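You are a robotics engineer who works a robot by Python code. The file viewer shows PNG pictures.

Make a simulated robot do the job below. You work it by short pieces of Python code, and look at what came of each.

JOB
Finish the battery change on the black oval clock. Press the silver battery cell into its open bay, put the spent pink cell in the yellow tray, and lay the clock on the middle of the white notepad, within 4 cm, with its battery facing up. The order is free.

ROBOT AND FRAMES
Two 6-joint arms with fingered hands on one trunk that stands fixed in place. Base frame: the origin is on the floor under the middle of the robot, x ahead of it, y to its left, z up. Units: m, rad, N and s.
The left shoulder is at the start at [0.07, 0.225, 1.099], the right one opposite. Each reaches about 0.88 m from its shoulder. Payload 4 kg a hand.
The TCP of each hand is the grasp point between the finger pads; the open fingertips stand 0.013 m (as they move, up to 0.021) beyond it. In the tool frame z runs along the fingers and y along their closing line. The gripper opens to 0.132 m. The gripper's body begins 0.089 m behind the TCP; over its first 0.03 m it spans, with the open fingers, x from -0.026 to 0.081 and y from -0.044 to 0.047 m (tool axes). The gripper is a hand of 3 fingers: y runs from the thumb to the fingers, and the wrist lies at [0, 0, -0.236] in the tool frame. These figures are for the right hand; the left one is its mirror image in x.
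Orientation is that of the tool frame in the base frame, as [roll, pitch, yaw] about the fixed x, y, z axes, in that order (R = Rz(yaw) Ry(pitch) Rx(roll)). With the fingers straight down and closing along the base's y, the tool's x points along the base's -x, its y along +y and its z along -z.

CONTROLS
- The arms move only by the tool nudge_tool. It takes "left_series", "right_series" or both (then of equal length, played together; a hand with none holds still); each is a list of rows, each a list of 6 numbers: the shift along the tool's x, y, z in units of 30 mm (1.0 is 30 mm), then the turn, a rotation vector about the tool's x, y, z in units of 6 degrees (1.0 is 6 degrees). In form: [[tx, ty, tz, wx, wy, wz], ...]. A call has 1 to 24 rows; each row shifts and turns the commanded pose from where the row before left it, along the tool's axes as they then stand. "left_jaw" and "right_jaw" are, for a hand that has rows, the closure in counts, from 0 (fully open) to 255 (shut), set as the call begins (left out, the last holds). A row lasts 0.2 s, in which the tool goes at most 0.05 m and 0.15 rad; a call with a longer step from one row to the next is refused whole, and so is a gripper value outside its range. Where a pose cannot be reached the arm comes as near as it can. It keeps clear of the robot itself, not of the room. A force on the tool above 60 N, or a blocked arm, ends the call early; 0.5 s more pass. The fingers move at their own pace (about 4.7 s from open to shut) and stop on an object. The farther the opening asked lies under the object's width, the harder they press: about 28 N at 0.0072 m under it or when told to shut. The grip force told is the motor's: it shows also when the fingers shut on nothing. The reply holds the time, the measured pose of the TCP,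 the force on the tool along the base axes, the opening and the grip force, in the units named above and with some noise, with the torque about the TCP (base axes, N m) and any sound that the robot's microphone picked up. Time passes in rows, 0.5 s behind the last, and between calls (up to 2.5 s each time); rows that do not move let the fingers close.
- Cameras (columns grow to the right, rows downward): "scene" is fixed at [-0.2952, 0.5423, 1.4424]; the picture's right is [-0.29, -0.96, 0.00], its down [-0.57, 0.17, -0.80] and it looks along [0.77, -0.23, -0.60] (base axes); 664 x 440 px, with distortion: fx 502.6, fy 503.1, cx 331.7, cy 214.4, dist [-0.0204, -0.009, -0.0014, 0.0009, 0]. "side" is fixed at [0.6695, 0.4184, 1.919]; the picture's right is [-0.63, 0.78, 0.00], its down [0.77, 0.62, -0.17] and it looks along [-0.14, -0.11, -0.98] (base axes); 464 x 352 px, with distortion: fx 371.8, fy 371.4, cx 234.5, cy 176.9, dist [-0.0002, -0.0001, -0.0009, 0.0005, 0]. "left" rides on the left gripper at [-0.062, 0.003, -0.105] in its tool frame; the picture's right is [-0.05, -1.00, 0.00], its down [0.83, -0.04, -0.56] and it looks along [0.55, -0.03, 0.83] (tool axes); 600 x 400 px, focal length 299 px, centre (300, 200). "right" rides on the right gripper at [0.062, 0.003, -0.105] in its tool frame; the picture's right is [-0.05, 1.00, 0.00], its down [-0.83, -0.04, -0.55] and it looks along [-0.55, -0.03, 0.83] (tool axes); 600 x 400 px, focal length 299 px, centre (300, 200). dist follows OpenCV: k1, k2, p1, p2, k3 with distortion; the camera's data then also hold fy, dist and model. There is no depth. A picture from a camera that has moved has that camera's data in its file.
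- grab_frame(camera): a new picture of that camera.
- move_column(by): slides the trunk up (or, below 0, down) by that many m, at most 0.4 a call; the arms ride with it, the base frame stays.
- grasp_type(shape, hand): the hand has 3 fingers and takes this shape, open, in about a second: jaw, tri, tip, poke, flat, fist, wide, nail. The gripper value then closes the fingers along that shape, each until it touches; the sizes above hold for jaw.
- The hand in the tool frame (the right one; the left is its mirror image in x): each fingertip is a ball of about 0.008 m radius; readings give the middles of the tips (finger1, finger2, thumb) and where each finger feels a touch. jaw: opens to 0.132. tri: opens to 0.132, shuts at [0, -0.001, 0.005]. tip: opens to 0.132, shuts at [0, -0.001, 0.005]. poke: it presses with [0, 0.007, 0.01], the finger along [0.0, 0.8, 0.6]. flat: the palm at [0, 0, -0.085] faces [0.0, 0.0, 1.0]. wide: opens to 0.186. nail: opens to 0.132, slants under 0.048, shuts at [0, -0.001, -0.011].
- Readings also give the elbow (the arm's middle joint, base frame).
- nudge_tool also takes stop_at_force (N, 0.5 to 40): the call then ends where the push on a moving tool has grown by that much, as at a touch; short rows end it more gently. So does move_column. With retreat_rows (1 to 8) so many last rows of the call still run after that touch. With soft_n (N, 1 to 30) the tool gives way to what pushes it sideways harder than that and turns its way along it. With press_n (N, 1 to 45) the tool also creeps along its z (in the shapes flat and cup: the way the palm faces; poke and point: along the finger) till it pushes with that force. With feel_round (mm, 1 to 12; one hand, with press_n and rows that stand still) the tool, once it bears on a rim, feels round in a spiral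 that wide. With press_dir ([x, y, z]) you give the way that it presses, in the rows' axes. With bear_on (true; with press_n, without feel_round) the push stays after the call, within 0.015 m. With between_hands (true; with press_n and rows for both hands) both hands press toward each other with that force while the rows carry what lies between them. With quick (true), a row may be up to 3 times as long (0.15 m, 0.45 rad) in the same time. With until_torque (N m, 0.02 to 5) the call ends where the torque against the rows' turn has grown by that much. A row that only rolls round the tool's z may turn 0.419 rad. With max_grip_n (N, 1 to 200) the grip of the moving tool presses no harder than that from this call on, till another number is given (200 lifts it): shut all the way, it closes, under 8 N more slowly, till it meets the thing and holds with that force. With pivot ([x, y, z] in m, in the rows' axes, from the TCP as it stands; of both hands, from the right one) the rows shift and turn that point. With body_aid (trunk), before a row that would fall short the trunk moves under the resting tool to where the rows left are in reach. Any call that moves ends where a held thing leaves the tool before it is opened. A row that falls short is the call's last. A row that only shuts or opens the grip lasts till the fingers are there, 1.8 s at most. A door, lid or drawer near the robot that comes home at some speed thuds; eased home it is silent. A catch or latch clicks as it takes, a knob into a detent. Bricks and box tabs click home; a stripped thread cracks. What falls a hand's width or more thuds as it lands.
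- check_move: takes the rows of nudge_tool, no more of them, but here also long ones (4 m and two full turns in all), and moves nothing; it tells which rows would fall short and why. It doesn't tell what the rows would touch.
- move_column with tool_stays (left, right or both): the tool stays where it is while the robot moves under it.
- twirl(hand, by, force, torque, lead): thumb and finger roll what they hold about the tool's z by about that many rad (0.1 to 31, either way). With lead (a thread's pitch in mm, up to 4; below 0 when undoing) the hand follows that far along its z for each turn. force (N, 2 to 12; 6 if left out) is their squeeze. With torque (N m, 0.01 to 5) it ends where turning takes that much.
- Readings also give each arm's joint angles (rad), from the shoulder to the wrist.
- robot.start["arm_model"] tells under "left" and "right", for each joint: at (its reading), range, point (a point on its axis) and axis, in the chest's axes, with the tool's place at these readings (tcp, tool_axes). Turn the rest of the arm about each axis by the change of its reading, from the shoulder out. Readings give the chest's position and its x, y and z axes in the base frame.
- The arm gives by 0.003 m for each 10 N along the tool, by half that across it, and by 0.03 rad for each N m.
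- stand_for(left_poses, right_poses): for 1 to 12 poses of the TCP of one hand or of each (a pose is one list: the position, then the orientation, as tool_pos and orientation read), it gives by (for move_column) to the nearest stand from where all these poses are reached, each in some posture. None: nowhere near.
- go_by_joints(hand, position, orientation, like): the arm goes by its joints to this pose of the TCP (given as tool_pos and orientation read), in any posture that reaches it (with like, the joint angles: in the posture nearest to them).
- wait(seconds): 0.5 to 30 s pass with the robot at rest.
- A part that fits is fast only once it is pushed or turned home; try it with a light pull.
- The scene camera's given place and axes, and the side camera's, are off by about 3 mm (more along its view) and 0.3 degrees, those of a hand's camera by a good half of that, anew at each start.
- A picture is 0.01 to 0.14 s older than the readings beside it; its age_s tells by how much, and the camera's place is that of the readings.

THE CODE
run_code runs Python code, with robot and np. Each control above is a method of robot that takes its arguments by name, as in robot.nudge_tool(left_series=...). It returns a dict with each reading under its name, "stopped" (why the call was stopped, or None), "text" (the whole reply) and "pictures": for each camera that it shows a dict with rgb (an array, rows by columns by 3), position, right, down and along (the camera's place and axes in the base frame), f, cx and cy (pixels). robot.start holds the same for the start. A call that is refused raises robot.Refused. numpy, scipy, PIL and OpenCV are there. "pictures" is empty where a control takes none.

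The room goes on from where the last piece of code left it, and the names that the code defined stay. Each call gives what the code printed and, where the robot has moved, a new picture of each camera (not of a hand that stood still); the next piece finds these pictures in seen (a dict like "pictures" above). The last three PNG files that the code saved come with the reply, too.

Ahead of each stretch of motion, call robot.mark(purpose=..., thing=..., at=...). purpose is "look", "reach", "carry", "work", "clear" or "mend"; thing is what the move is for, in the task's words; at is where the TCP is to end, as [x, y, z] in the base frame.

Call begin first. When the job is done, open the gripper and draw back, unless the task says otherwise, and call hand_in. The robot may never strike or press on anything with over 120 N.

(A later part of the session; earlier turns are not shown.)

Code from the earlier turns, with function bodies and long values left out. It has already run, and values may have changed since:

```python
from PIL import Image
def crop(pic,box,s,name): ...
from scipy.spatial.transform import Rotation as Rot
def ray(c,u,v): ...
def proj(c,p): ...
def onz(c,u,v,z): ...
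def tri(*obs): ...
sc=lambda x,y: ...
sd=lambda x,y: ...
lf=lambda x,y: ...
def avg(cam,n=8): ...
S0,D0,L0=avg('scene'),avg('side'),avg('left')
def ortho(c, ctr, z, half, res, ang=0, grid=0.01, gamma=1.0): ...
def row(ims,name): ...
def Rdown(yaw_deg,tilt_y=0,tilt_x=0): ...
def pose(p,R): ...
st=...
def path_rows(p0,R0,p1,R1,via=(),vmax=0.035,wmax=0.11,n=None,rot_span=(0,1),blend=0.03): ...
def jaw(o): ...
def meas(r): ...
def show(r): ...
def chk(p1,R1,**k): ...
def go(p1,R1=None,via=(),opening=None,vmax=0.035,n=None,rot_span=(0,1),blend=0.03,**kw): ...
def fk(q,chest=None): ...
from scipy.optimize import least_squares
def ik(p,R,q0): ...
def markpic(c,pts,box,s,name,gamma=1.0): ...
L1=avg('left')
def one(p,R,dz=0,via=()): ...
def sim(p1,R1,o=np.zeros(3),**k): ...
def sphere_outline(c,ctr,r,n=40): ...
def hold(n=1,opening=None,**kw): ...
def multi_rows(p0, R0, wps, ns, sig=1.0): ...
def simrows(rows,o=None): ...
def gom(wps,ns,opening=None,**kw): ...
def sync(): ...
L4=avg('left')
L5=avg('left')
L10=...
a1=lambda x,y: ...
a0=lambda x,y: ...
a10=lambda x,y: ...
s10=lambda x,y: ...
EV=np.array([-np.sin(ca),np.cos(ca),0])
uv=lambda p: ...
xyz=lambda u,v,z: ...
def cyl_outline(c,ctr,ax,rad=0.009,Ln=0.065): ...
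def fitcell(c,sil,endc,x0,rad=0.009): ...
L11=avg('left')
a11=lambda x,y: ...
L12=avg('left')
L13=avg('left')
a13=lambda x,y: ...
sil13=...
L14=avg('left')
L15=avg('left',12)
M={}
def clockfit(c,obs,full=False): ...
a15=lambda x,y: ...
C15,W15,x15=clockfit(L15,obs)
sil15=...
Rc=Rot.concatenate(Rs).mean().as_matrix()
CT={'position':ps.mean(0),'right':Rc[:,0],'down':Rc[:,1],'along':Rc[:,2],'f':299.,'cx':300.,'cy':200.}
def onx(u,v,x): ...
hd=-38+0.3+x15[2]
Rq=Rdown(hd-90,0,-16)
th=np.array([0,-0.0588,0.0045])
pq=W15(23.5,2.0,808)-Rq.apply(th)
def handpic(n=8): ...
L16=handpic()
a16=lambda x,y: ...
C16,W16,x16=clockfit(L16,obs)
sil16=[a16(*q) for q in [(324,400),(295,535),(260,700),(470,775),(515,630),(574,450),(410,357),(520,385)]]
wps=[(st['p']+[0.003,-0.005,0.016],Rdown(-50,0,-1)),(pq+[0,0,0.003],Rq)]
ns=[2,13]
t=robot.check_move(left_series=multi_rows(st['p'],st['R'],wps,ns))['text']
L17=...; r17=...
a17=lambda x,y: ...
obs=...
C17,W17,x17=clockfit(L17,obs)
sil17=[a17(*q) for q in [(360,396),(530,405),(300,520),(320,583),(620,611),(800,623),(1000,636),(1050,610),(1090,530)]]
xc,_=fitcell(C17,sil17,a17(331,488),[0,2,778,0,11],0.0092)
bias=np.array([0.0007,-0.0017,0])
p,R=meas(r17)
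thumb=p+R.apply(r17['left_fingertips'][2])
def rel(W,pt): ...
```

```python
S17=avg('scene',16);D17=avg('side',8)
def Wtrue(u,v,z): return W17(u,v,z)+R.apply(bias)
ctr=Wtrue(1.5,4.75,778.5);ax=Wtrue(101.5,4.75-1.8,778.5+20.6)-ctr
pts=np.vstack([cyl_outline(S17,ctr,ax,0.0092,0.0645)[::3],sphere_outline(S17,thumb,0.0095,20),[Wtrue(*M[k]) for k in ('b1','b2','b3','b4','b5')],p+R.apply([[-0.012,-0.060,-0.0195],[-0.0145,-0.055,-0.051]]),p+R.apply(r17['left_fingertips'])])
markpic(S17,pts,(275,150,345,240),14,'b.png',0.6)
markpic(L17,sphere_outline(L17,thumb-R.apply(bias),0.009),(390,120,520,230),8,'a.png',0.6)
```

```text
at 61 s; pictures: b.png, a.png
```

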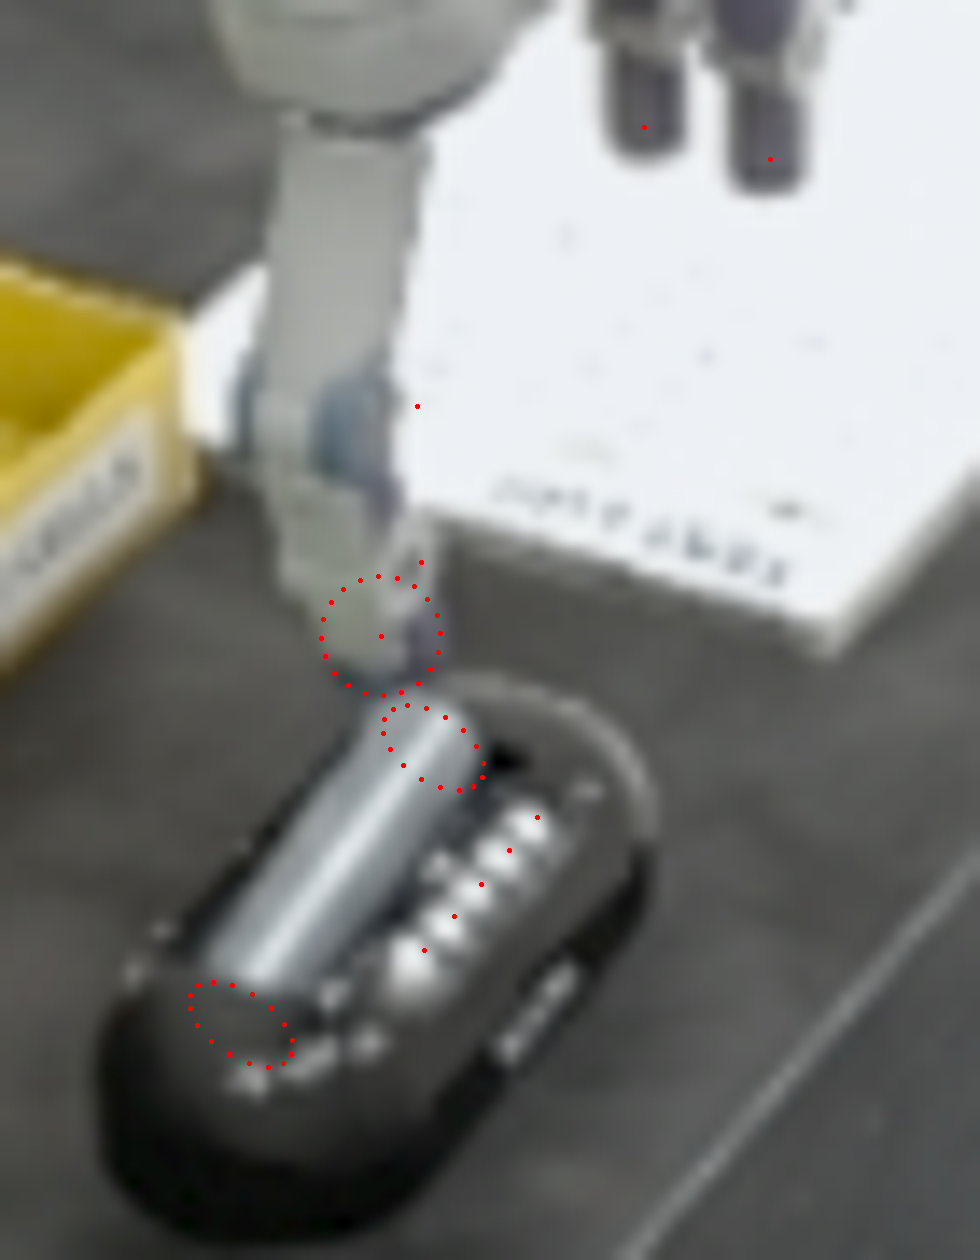

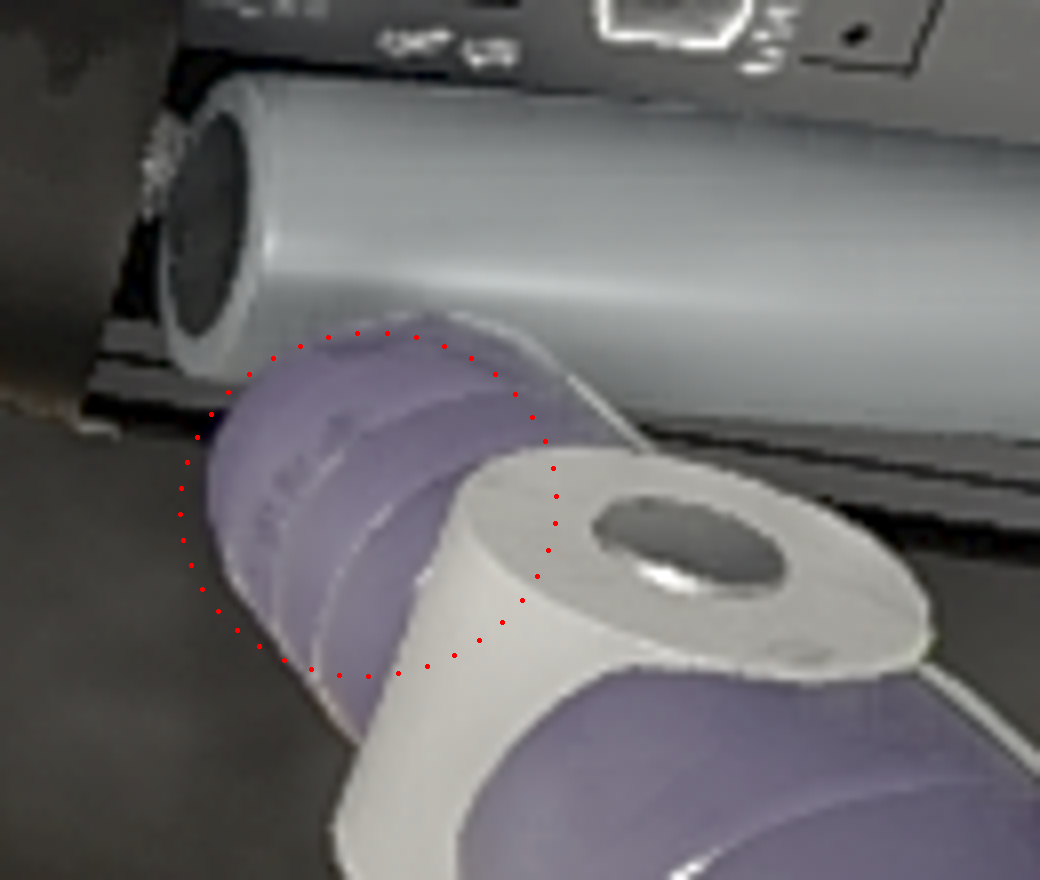

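```python
hd=-37.7+x17[2]
eu=np.array([np.cos(np.radians(hd)),np.sin(np.radians(hd)),0]);ev=np.array([-eu[1],eu[0],0])
Rq=Rdown(hd-90,0,-12.5);th=np.array([0.0002,-0.059,0.0042])
tgt=thumb-0.0036*ev;tgt[2]=0.8035
robot.mark(purpose='work',thing='silver battery cell',at=list(map(float,tgt-Rq.apply(th)-[0,0,0.015])))
sync()
r=go(tgt-Rq.apply(th),Rq,n=4)
def rep(r):
    p,R=meas(r);t=p+R.apply(r['left_fingertips'][2]);F=np.array(r.get('left_mean force',r['left_force']))
    print('thumb du,dv,z',np.array([(t-tgt)@eu,(t-tgt)@ev,t[2]]).round(4)*1000,'F u,v,z',np.array([F@eu,F@ev,F[2]]).round(1));return t
t=rep(r)
def push(d,n,still=0,**kw):
    R=meas(st['last'])[1];w=list(map(float,R.inv().apply(np.array(d))/0.03/n))+[0,0,0]
    r=robot.nudge_tool(left_series=[w]*n+[[0.]*6]*still,**kw);st['last']=r;sync();show(r);rep(r);return r
r=push(-((t-tgt)@ev)*ev*0.7+[0,0,-0.010],6,stop_at_force=15)
L18=handpic();S18=avg('scene')
markpic(L18,None,(350,50,600,300),4,'a.png',0.6)
markpic(S18,None,(275,150,345,240),10,'b.png',0.6)
```

```text
t 62.3 stopped None pos [0.6493 0.2993 0.8199] err mm [ 0.1  1.1 -0.5] rot err deg [-0.14  0.1   0.15]
   left_orientation: [2.923, 0.003, 0.841]
   left_force: [-0.6, 0.3, 0.0]
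   left_wrist_torque: [0.0, 0.02, 0.0]
   left_opening: 0.0977
   left_grasp_force: 0.0
   left_fingertips: [[-0.012, 0.0581, 0.0054], [0.0118, 0.058, 0.0054], [0.0004, -0.059, 0.004]]
   left_joint angles: [2.33, 0.262, 0.0, 1.368, 0.0, -0.796, -0.937]
   left_elbow: [0.3179, 0.3096, 1.2237]
   left joints allow a turn about the tool's z of: [1.92, -3.84]
   trunk travel left (down, up): [-0.563, 0.277]
   chest position: [0.0188, -0.0003, 1.0288]
thumb du,dv,z [ -0.8   0.9 803.2] F u,v,z [-0.6 -0.2  0. ]
t 63.8 stopped None pos [0.6491 0.2991 0.8171] err mm [0. 0. 0.] rot err deg [0. 0. 0.]
   left_orientation: [2.939, -0.005, 0.839]
   left_force: [1.5, -0.6, 13.2]
   left_wrist_torque: [0.55, 0.58, -0.07]
   left_opening: 0.0991
   left_grasp_force: 0.0
   left_fingertips: [[-0.012, 0.0581, 0.0054], [0.0118, 0.058, 0.0054], [0.0002, -0.058, 0.0037]]
   left_touch: [-, -, [0.0011, -0.0645, 0.013]]
   left_joint angles: [2.32, 0.257, 0.0, 1.365, -0.01, -0.794, -0.925]
   left_elbow: [0.3198, 0.3089, 1.2197]
   left joints allow a turn about the tool's z of: [1.92, -3.84]
   trunk travel left (down, up): [-0.563, 0.277]
   chest position: [0.0172, -0.0023, 1.0286]
thumb du,dv,z [ -0.1   0.6 801.8] F u,v,z [ 1.5  0.6 13.2]
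at 64 s; pictures: scene, left, side, a.png, b.png
```

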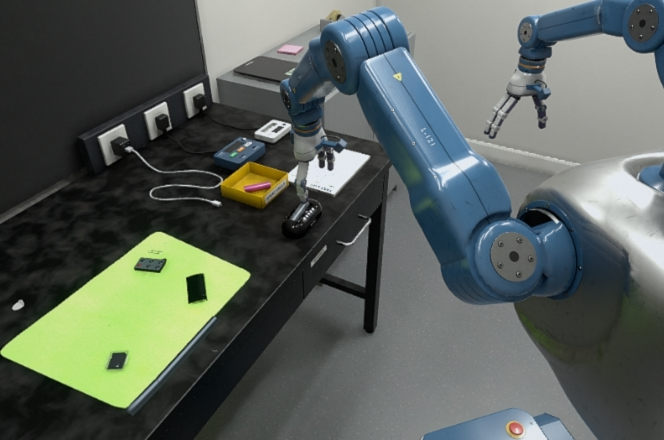

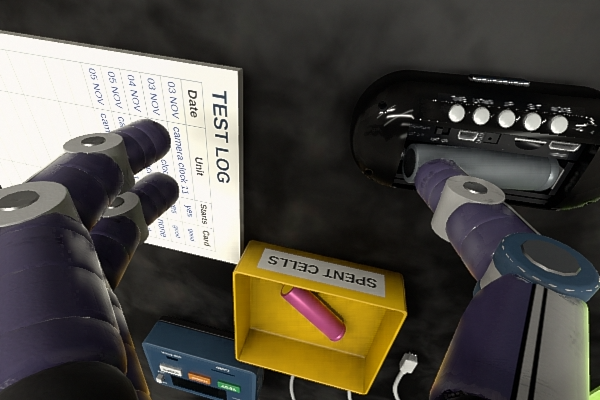

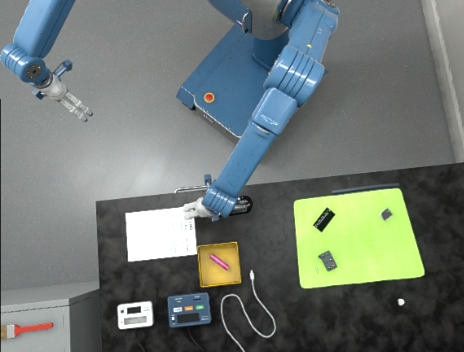

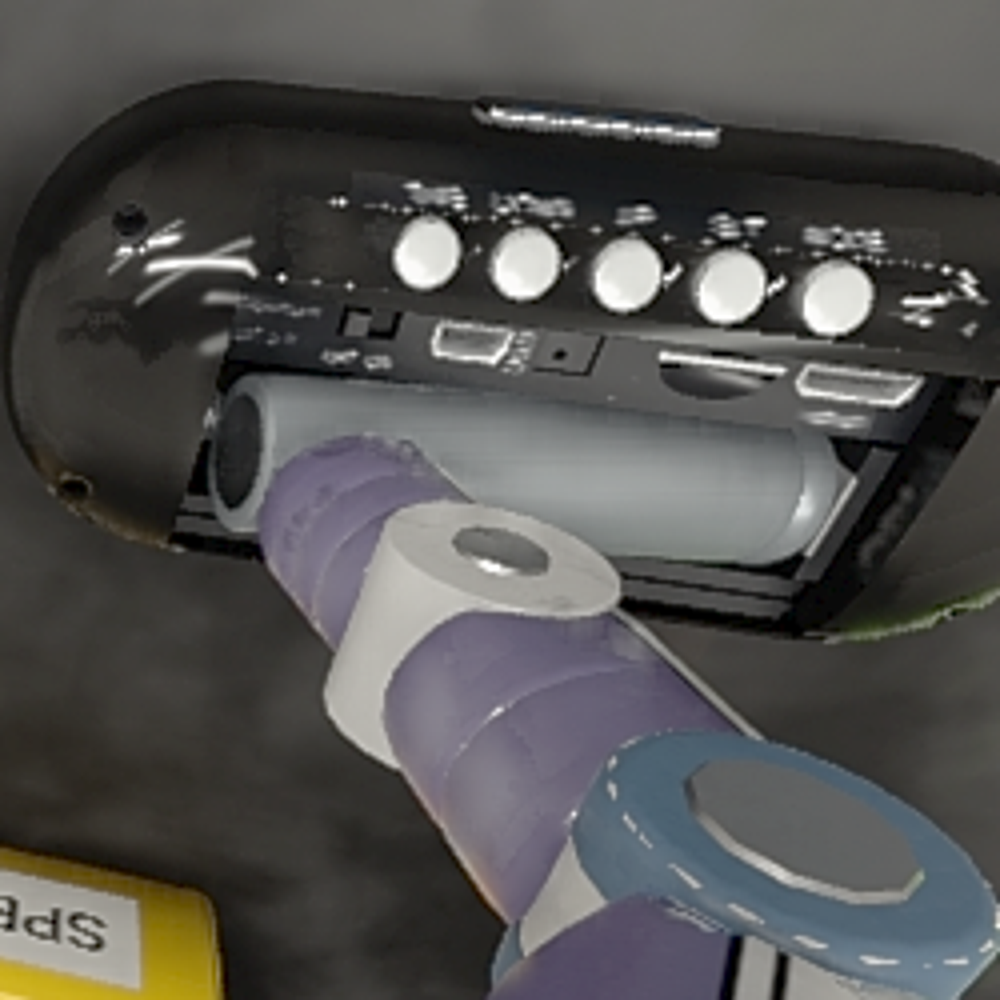

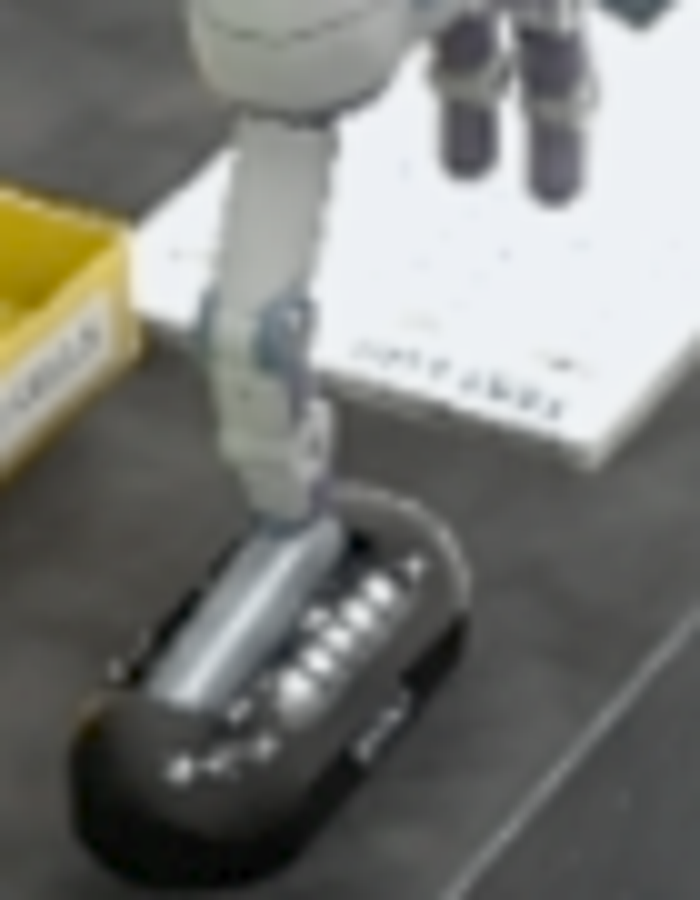

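```python
r=push(-0.0003*ev+[0,0,-0.012],6,still=2)
L18=handpic();S18=avg('scene')
markpic(L18,None,(350,50,600,300),4,'a.png',0.6)
markpic(S18,None,(275,150,345,240),10,'b.png',0.6)
```

```text
t 65.4 stopped None pos [0.6485 0.2982 0.8145] err mm [0. 0. 0.] rot err deg [0. 0. 0.]
   left_orientation: [2.969, -0.012, 0.846]
   left_force: [1.1, -3.2, 30.0]
   left_mean force: [0.7, -2.76, 30.68]
   left_wrist_torque: [1.21, 1.34, 0.07]
   left_opening: 0.0991
   left_grasp_force: 0.0
   left_fingertips: [[-0.012, 0.0581, 0.0054], [0.0118, 0.058, 0.0054], [-0.0001, -0.0587, 0.0041]]
   left_touch: [-, -, [0.0, -0.0656, 0.0121]]
   left_joint angles: [2.295, 0.237, 0.0, 1.333, -0.031, -0.817, -0.895]
   left_elbow: [0.3257, 0.3034, 1.2162]
   left joints allow a turn about the tool's z of: [1.92, -3.84]
   trunk travel left (down, up): [-0.563, 0.277]
   chest position: [0.0169, -0.0019, 1.029]
thumb du,dv,z [ -1.   -1.  800.4] F u,v,z [ 2.4 -1.6 30.7]
at 65 s; pictures: scene, side, a.png, b.png
```

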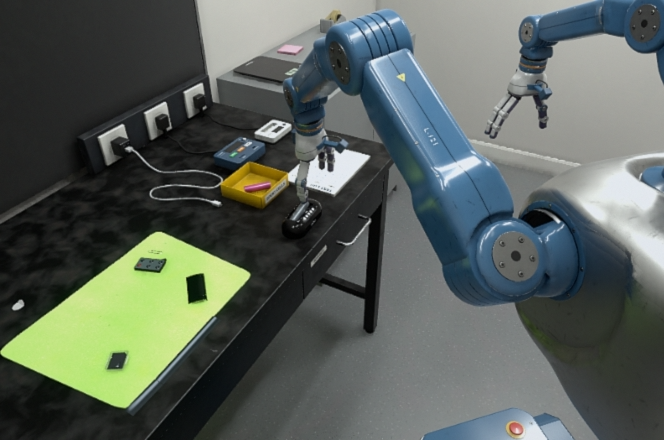

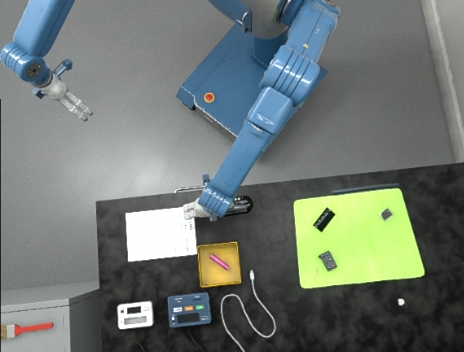

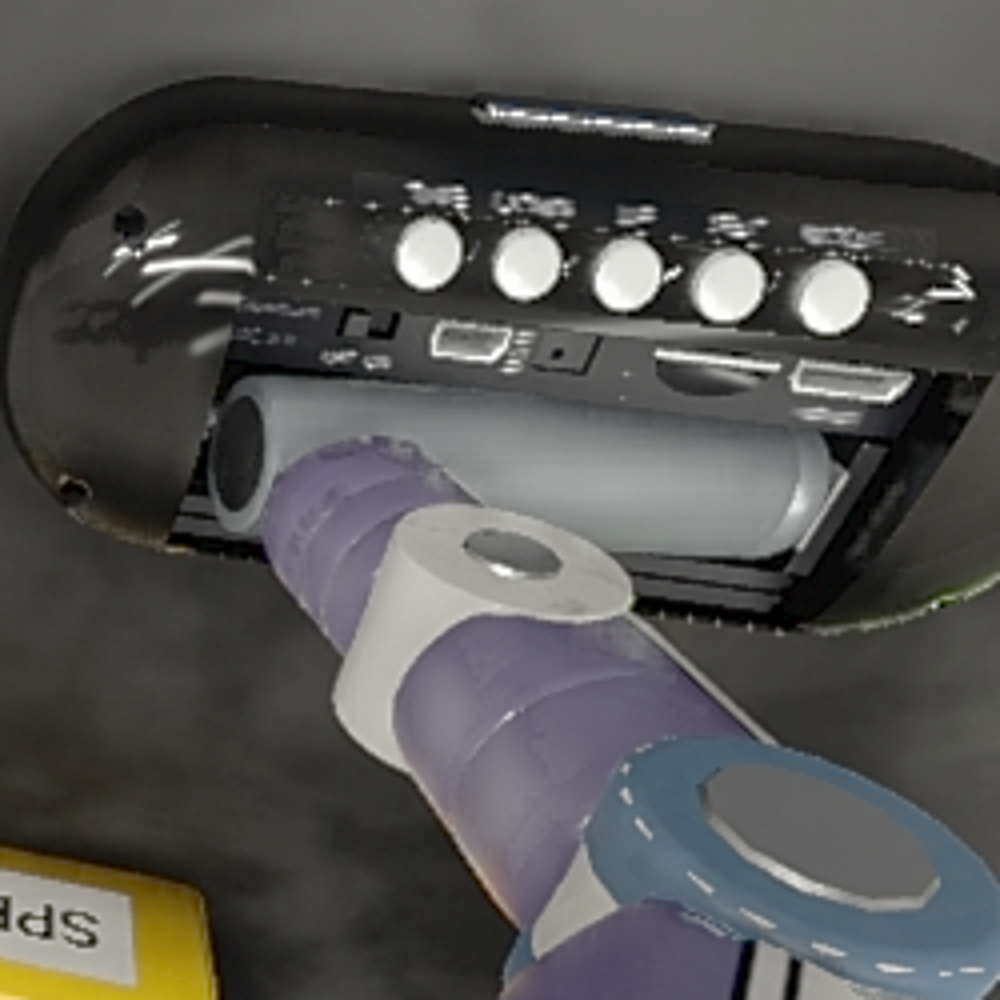

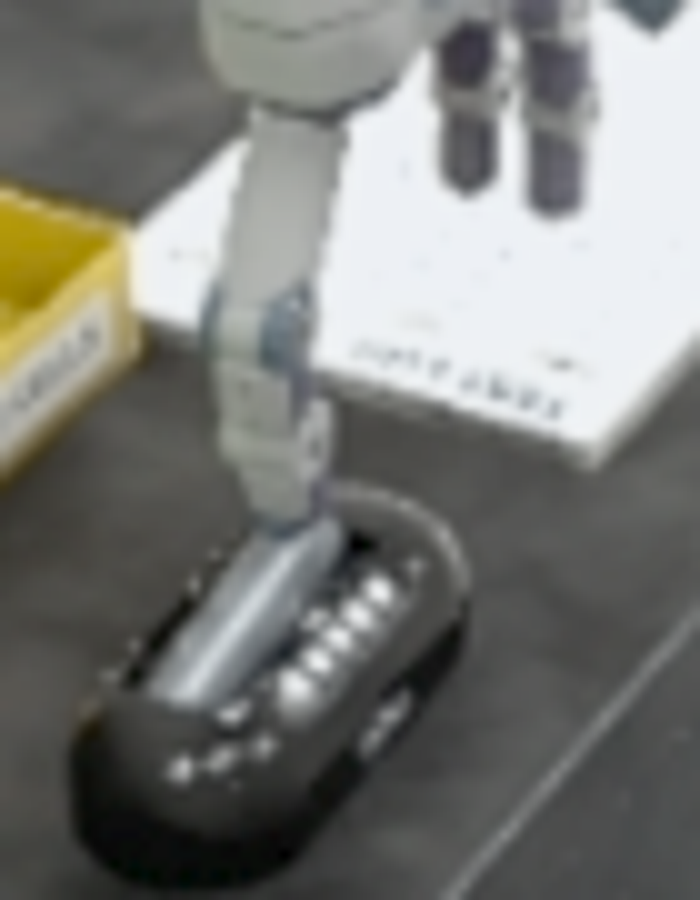

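```python
r18=r;L18=handpic(16)
markpic(L18,None,(390,100,490,200),12,'a.png',0.55)
markpic(L18,None,(500,110,600,220),12,'b.png',0.55)
markpic(L17,None,(395,95,495,195),12,'c.png',0.55)
```

```text
at 65 s; pictures: a.png, b.png, c.png
```

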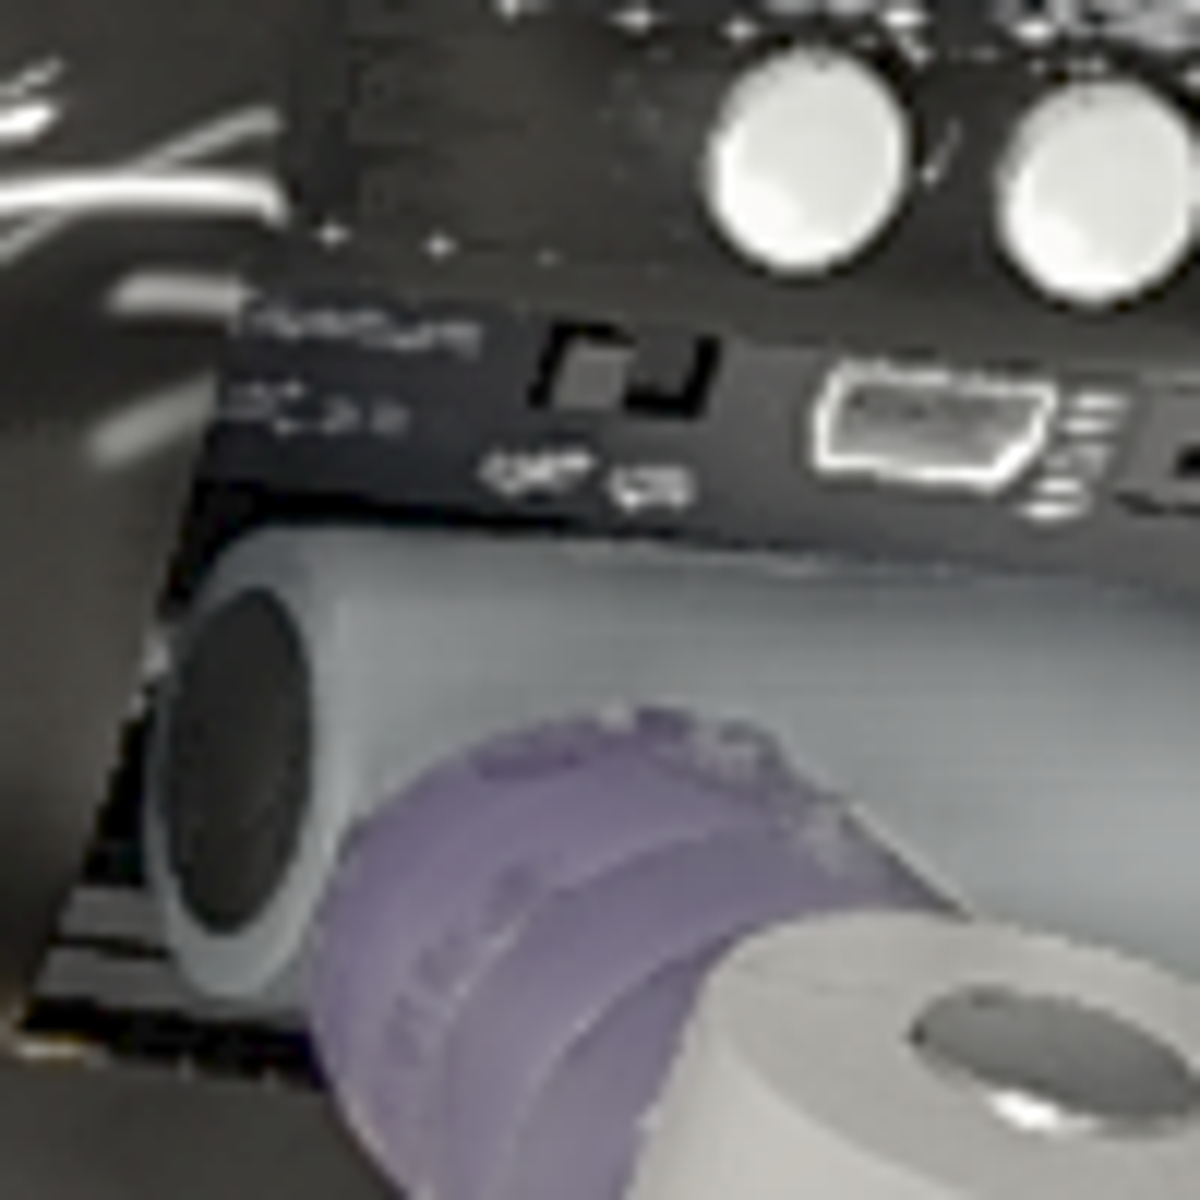

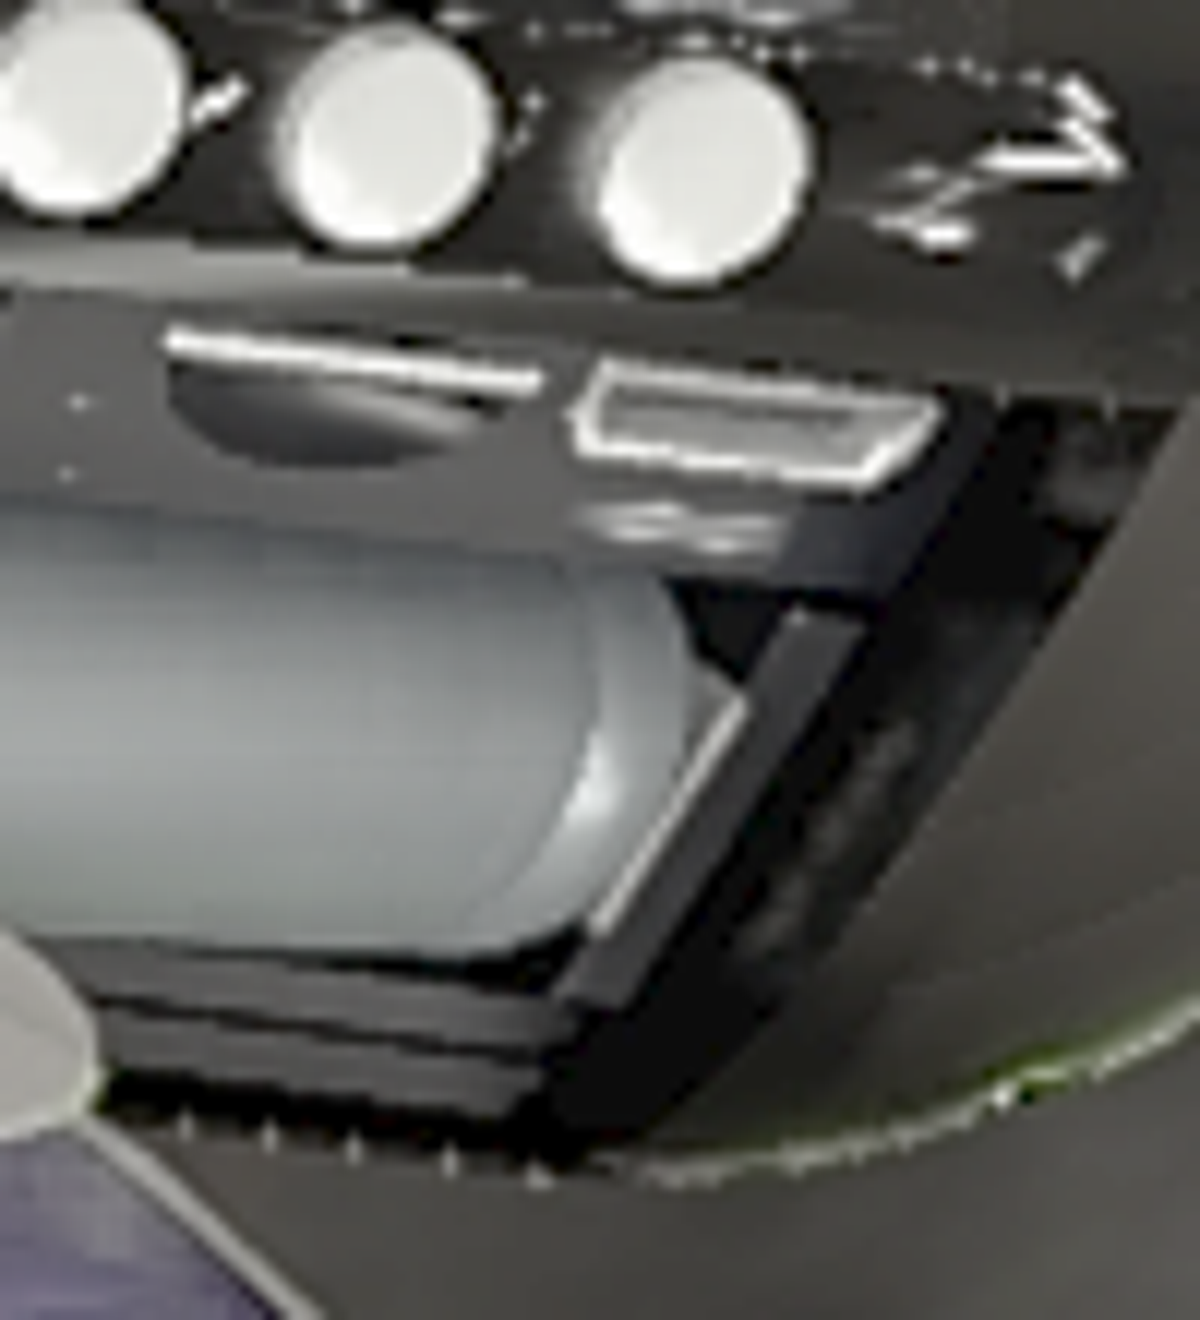

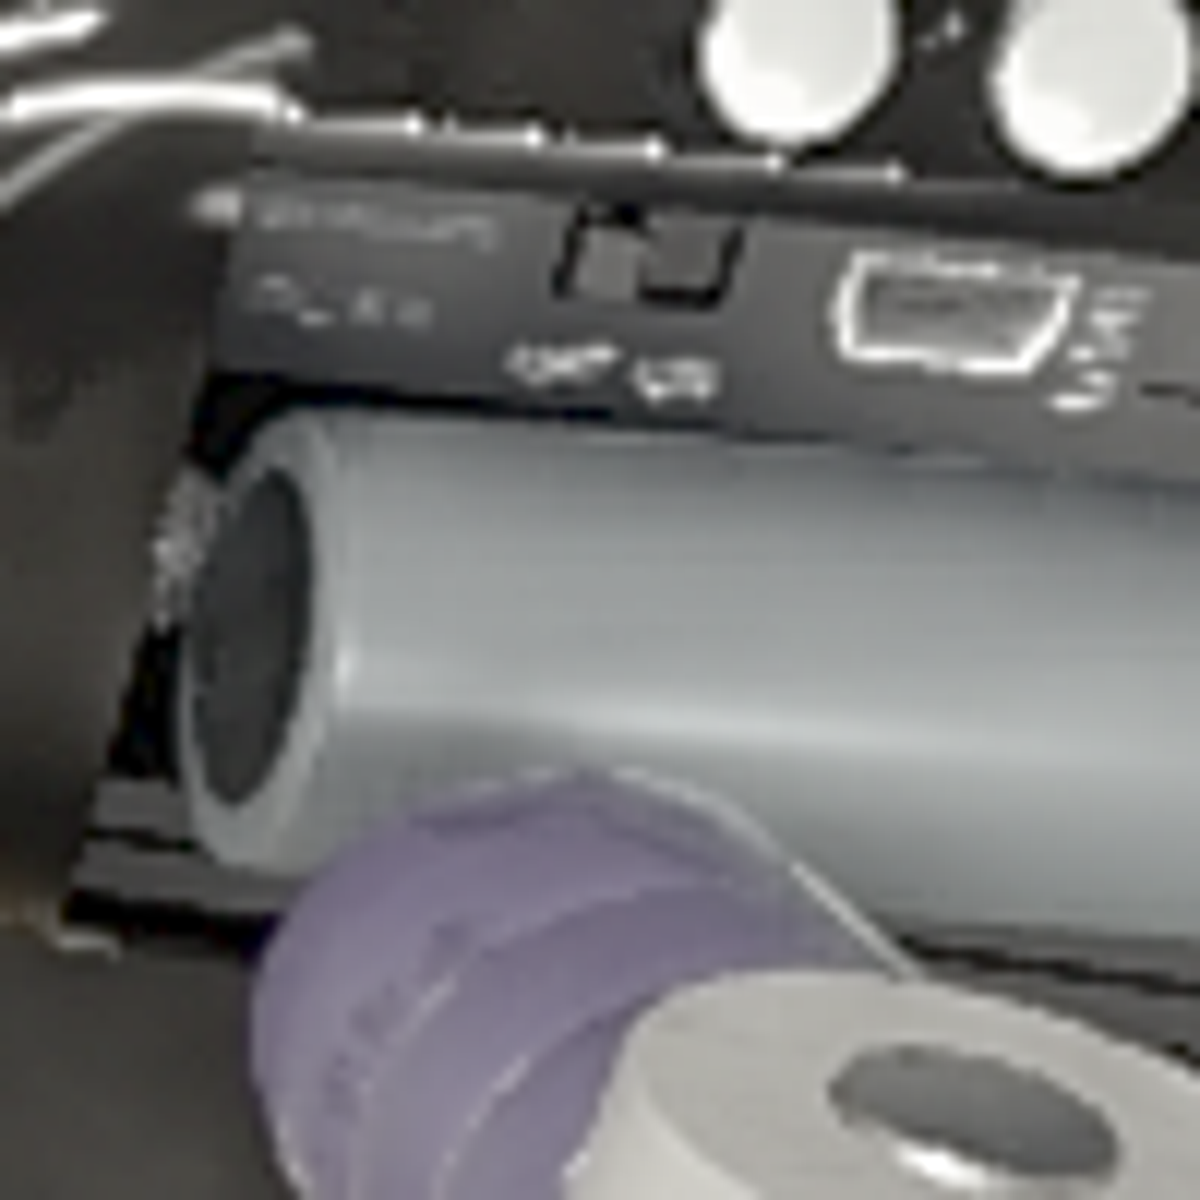

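```python
a18=lambda x,y:(L18,350+x/4-.5,50+y/4-.5)
a18a=lambda x,y:(L18,390+x/12-.5,100+y/12-.5)
a18b=lambda x,y:(L18,500+x/12-.5,110+y/12-.5)
a17c=lambda x,y:(L17,395+x/12-.5,95+y/12-.5)
a12=lambda x,y:(L12,200+x/5-.5,20+y/5-.5)
a14=lambda x,y:(L14,200+x/5-.5,20+y/5-.5)
V={
'1':(L1,{'b1':a1(614,517),'b2':a1(609,638),'b3':a1(605,752),'b4':a1(601,858),'b5':a1(597,962),'usb':a1(487,617),'usb2':a1(486,1030),'sw':a1(496,482),'reset':a1(480,731),'scrL':a1(186,83),'scrR':a1(614,86),'corner':a1(528,1132),'ledgeEnd':a1(426,1108),'plR':a1(386,1081),'plL':a1(282,1079),'wallR':a1(419,1080),'wallL':a1(251,1078),'outL':a1(183,1096)}),
'10':(L10,{'b1':a10(775,468),'b2':a10(760,566),'b3':a10(747,657),'usb':a10(650,538),'sw':a10(667,428),'reset':a10(629,625),'scrL':a10(423,88),'scrR':a10(808,106)}),
'11':(L11,{'b1':a11(775,529),'b2':a11(755,635),'usb':a11(632,603),'usb2':a11(589,945),'scrL':a11(382,103),'scrR':a11(817,132),'corner':a11(633,1043)}),
'12':(L12,{'b1':a12(796,538),'b2':a12(776,646),'usb':a12(645,612),'usb2':a12(601,961),'scrL':a12(392,97),'scrR':a12(843,125),'corner':a12(644,1060)}),
'13':(L13,{'b1':a13(795,529),'b2':a13(775,635),'usb':a13(645,603),'usb2':a13(603,953),'sw':a13(668,480),'reset':a13(618,697),'scrL':a13(391,92),'scrR':a13(839,120),'corner':a13(646,1051)}),
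'14':(L14,{'b1':a14(779,644),'sw':a14(667,596),'scrL':a14(410,268),'scrR':a14(815,286),'corner':a14(651,1113)}),
'15':(C15,{'b1':a15(798,522),'b2':a15(750,643),'usb':a15(592,578),'scrR':a15(935,45),'scrL':(L15,200+676/5-.5,20+263/5-.5),'corner':a15(506,1105),'ledgeEnd':a15(376,1036)}),
'16':(C16,{'b1':a16(726,622),'b2':a16(690,737),'b3':a16(658,841),'usb':a16(551,687),'sw':a16(591,557),'scrR':a16(827,191),'scrL':a16(352,131),'reset':a16(507,784)}),
'17':(C17,{'b1':a17(558,241),'b2':a17(681,253),'b3':a17(807,265),'b4':a17(940,277),'b5':a17(1077,290),'usb':a17(622,354),'usb2':a17(1117,403),'sw':a17(495,332),'scrR':a17(199,210),'scrL':a17(137,545),'reset':a17(735,372),'plR':a17(1119,522),'plL':a17(1059,622),'wallR':a17(1143,484),'wallL':a17(1046,652),'ledgeEnd':a17(1176,476),'outL':a17(1030,707)}),
}
o18={'b1':a18a(807,158),'b2':a18a(1100,190),'b3':a18(628,274),'b4':a18b(388,138),'b5':a18b(700,172),'usb':a18a(932,428),'usb2':a18b(750,424),'sw':a18a(626,372),'scrR':a18(128,222),'scrL':a18(72,492),'reset':a18(557,354),'plR':a18b(742,700),'plL':a18b(597,932),'wallR':a18b(797,612),'wallL':a18b(558,1000),'ledgeEnd':a18b(878,597),'corner':a18b(1183,412),'outL':a18b(505,1118)}
C18,W18,x18=clockfit(L18,{k:v for k,v in o18.items() if k in M});V['18']=(C18,o18)
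names=sorted({k for _,o in V.values() for k in o})
def cam_d(c,x):
    c2=dict(c);Rr=Rot.from_rotvec(np.radians(x[3:]));c2['position']=np.array(c['position'])+x[:3]/1000
    for k in ('right','down','along'):c2[k]=Rr.apply(np.array(c[k]))
    return c2
X0=np.array([uv(tri(*[(c,)+o[k][1:] for c,o in V.values() if k in o])[0]) for k in names])
def fb(x):
    X=x[:X0.size].reshape(-1,3);res=[]
    for i,(nm,(c,o)) in enumerate(V.items()):
        d=x[X0.size+6*i:X0.size+6*i+6];c2=cam_d(c,d)
        res+=list((proj(c2,np.array([xyz(*X[names.index(k)]) for k in o]))-np.array([o[k][1:] for k in o])).ravel()/0.3)
        free=int(nm)>=15
        res+=list(d/np.array([20 if free else 1,20 if free else 1,1,0.2,0.2,5 if free else 0.2]))
    return np.array(res)
s=least_squares(fb,np.r_[X0.ravel(),np.zeros(6*len(V))],loss='soft_l1')
X=s.x[:X0.size].reshape(-1,3);print('rms',np.sqrt((s.fun**2).mean()))
for k,x in zip(names,X):print(k,x.round(1));M[k]=x
CB={nm:cam_d(c,s.x[X0.size+6*i:X0.size+6*i+6]) for i,(nm,(c,o)) in enumerate(V.items())}
print(s.x[X0.size:].reshape(-1,6).round(1))
sil18=[a18a(*q) for q in [(300,528),(480,535),(200,590),(148,780),(175,960),(230,1000)]]+[a18b(*q) for q in [(100,938),(300,952),(450,958),(560,925),(688,660)]]
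for rad in (0.009,0.0092):
  for nm,sl,ec in (('13',sil13,a13(501,358)),('15',sil15,a15(498,287)),('17',sil17,a17c(252,638)),('18',sil18,a18a(240,762))):
    print(rad,nm,fitcell(CB[nm],sl,ec,[0,3,778,0,10],rad))
print('end 16/17',uv(tri((CB['17'],)+a17c(252,638)[1:],(CB['16'],)+a16(452,414)[1:])[0]),'15/18',uv(tri((CB['18'],)+a18a(240,762)[1:],(CB['15'],)+a15(498,287)[1:])[0]))
print('spring',uv(tri((CB['17'],)+a17c(200,540)[1:],(CB['1'],)+a1(312,308)[1:],(CB['10'],)+a10(510,280)[1:])[0]))
```

```text
clock du,dv,yaw,dz,roll,pitch [  1.66 -22.02  -4.27   0.27] res 0.82
rms 0.6029421947904853
b1 [ 19.4 -22.3 784.2]
b2 [  9.6 -22.4 784.2]
b3 [ -0.1 -22.5 784.1]
b4 [ -9.9 -22.5 784. ]
b5 [-19.9 -22.5 783.7]
corner [-37.3 -16.8 784.9]
ledgeEnd [-37.4  -6.3 777.6]
outL [-37.9  18.7 775.3]
plL [-34.4   8.1 778.8]
plR [-34.4  -2.1 778.8]
reset [ -0.4 -10.9 776.6]
scrL [ 49.6  12.4 781.5]
scrR [ 49.8 -21.  780.7]
sw [ 21.1 -12.3 778.2]
usb [ 10.  -11.8 778.6]
usb2 [-29.5 -12.4 778.2]
wallL [-34.6  11.2 778.8]
wallR [-34.9  -5.5 778. ]
[[-1.   0.1 -0.2 -0.1 -0.   0.1]
 [-0.1 -0.2  0.  -0.1 -0.   0. ]
 [-0.4  0.4 -0.1 -0.  -0.1  0. ]
 [ 1.3  0.   1.1  0.1  0.1  0.1]
 [ 0.6 -0.4  0.3  0.  -0.  -0.1]
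 [-0.1  0.1  0.4 -0.  -0.  -0. ]
 [-0.   0.3 -0.7  0.1  0.   0.2]
 [ 0.   0.4 -0.2  0.   0.   0.4]
 [-1.1 -1.  -0.1  0.   0.   0.2]
 [-0.8 -1.2 -0.2 -0.   0.1  0.2]]
0.009 13 (array([  0.98,   3.67, 783.45,   0.77,   6.84,  64.63]), np.float64(0.44))
0.009 15 (array([  1.16,   2.56, 779.06,  -0.61,  12.62,  64.22]), np.float64(0.6))
0.009 17 (array([  1.63,   2.27, 780.69,  -1.19,  12.57,  63.76]), np.float64(0.62))
0.009 18 (array([  0.86,   2.67, 779.27,  -0.88,  12.32,  64.09]), np.float64(0.28))
0.0092 13 (array([  0.01,   3.38, 781.33,   0.68,   6.11,  65.27]), np.float64(0.5))
0.0092 15 (array([  0.21,   2.11, 777.15,  -0.78,  11.81,  64.54]), np.float64(0.69))
0.0092 17 (array([  1.05,   3.04, 778.53,  -0.65,  11.52,  64.12]), np.float64(0.56))
0.0092 18 (array([  0.09,   3.51, 777.3 ,  -0.34,  11.45,  64.33]), np.float64(0.24))
end 16/17 [ 32.7   2.4 785.6] 15/18 [ 32.4   2.3 785.7]
spring [ 33.5   3.5 772.6]
at 65 s; pictures: none, as the robot has not moved
```

```python
def cr(c,box,s,g=0.7):
    im=Image.fromarray((255*(c['rgb']/255.)**g).astype(np.uint8)).crop(box);return im.resize((im.width*s,im.height*s),Image.BICUBIC)
row([cr(L4,(425,75,475,125),12),cr(L1,(220,180,260,220),14)],'a.png')
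row([cr(L5,(255,340,345,385),8),cr(L18,(270,280,355,350),8)],'b.png')
row([cr(L0,(145,125,180,155),18),cr(L1,(262,138,295,165),20)],'c.png')
```

```text
at 65 s; pictures: a.png, b.png, c.png
```

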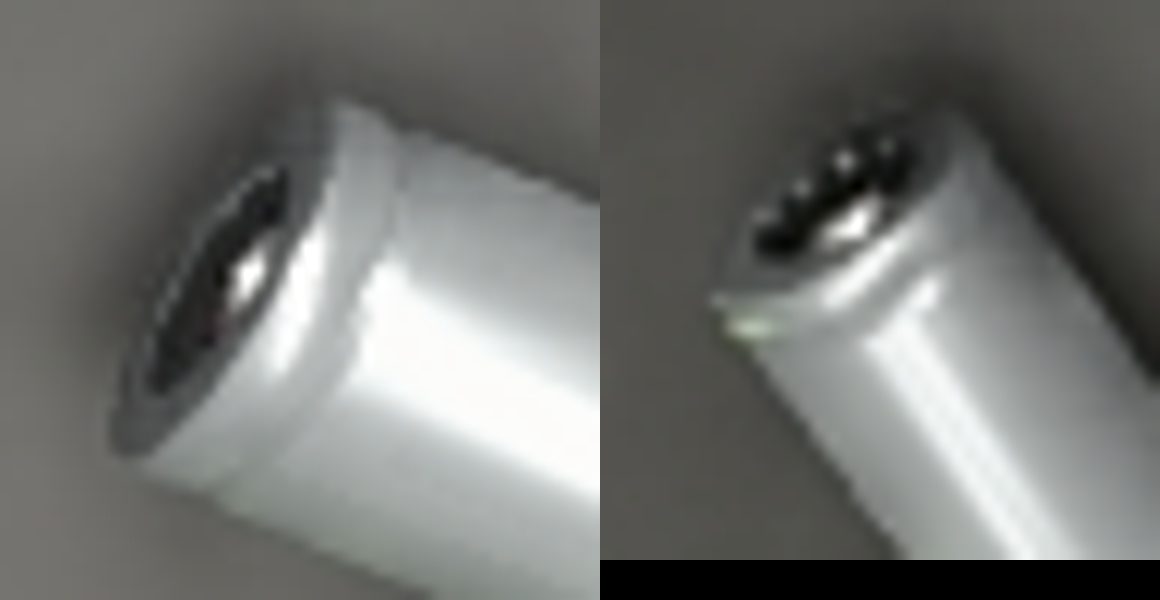

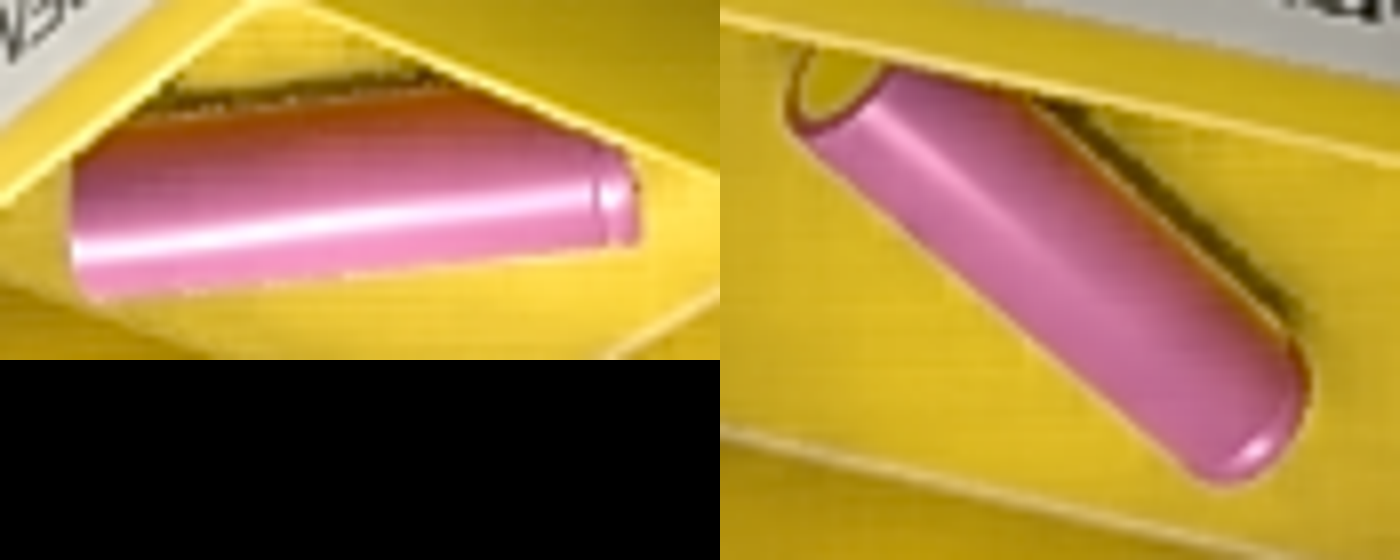

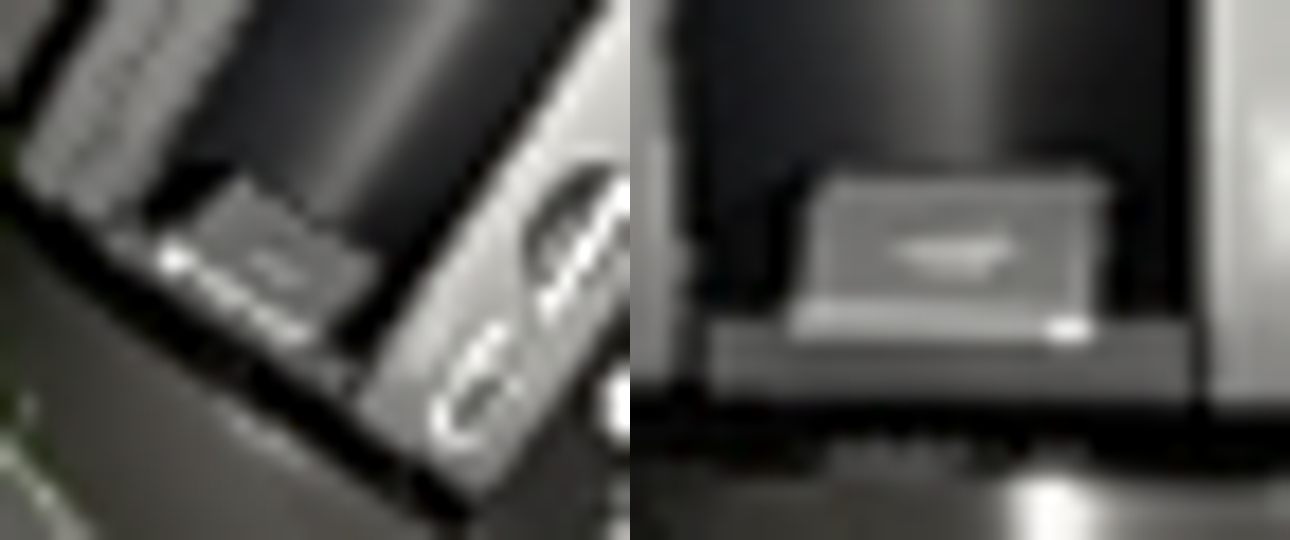

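```python
o17={k:(L17,)+v[1:] for k,v in V['17'][1].items()}
C17,W17,x17=clockfit(L17,o17)
C16,W16,x16=clockfit(L16,V['16'][1])
b16=Rdown(-37.6).apply(bias);b17=meas(r17)[1].apply(bias)
print(W16(20,2.4,783)+b16,W17(20,2.4,783)+b17)
ph=(W16(20,2.4,783)+b16+W17(20,2.4,783)+b17)/2;ph[2]=0.815
robot.mark(purpose='mend',thing='silver battery cell',at=list(map(float,ph-[0,0,0.025])))
r=push([0,0,0.036],5)
r=robot.grasp_type(shape='nail',hand='left');st['last']=r;sync();show(r)
```

```text
clock du,dv,yaw,dz,roll,pitch [  2.1  -20.03  -4.41   0.48] res 0.77
clock du,dv,yaw,dz,roll,pitch [  3.83 -17.72  -4.26  -0.9 ] res 0.25
[0.6052 0.3369 0.7821] [0.6033 0.3387 0.783 ]
t 66.9 stopped None pos [0.6481 0.2977 0.8345] err mm [0. 0. 0.] rot err deg [0. 0. 0.]
   left_orientation: [2.921, 0.001, 0.84]
   left_force: [0.3, 0.0, -0.6]
   left_wrist_torque: [-0.02, 0.0, 0.0]
   left_opening: 0.0996
   left_grasp_force: 0.0
   left_fingertips: [[-0.012, 0.0581, 0.0054], [0.0118, 0.058, 0.0054], [-0.0001, -0.0587, 0.0041]]
   left_joint angles: [2.363, 0.264, 0.0, 1.381, -0.009, -0.815, -0.925]
   left_elbow: [0.3104, 0.3106, 1.2323]
   left joints allow a turn about the tool's z of: [1.92, -3.84]
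   trunk travel left (down, up): [-0.563, 0.277]
   chest position: [0.0209, -0.0002, 1.0287]
thumb du,dv,z [ -0.2  -1.5 817.7] F u,v,z [ 0.2  0.2 -0.6]
t 67.8 stopped None pos [0.648  0.2978 0.834 ] err mm [0. 0. 0.] rot err deg [0. 0. 0.]
   left_orientation: [2.921, 0.001, 0.84]
   left_force: [1.0, -0.4, -0.4]
   left_wrist_torque: [0.0, 0.01, 0.0]
   left_opening: 0.1304
   left_grasp_force: 0.0
   left_fingertips: [[-0.0121, 0.0735, 0.0045], [0.0119, 0.0731, 0.0051], [-0.0005, -0.0736, 0.0043]]
   left_joint angles: [2.361, 0.264, 0.0, 1.381, -0.009, -0.815, -0.927]
   left_elbow: [0.3104, 0.3106, 1.2323]
   trunk travel left (down, up): [-0.563, 0.277]
   chest position: [0.0208, -0.0002, 1.0287]
at 68 s; pictures: scene, left, side
```

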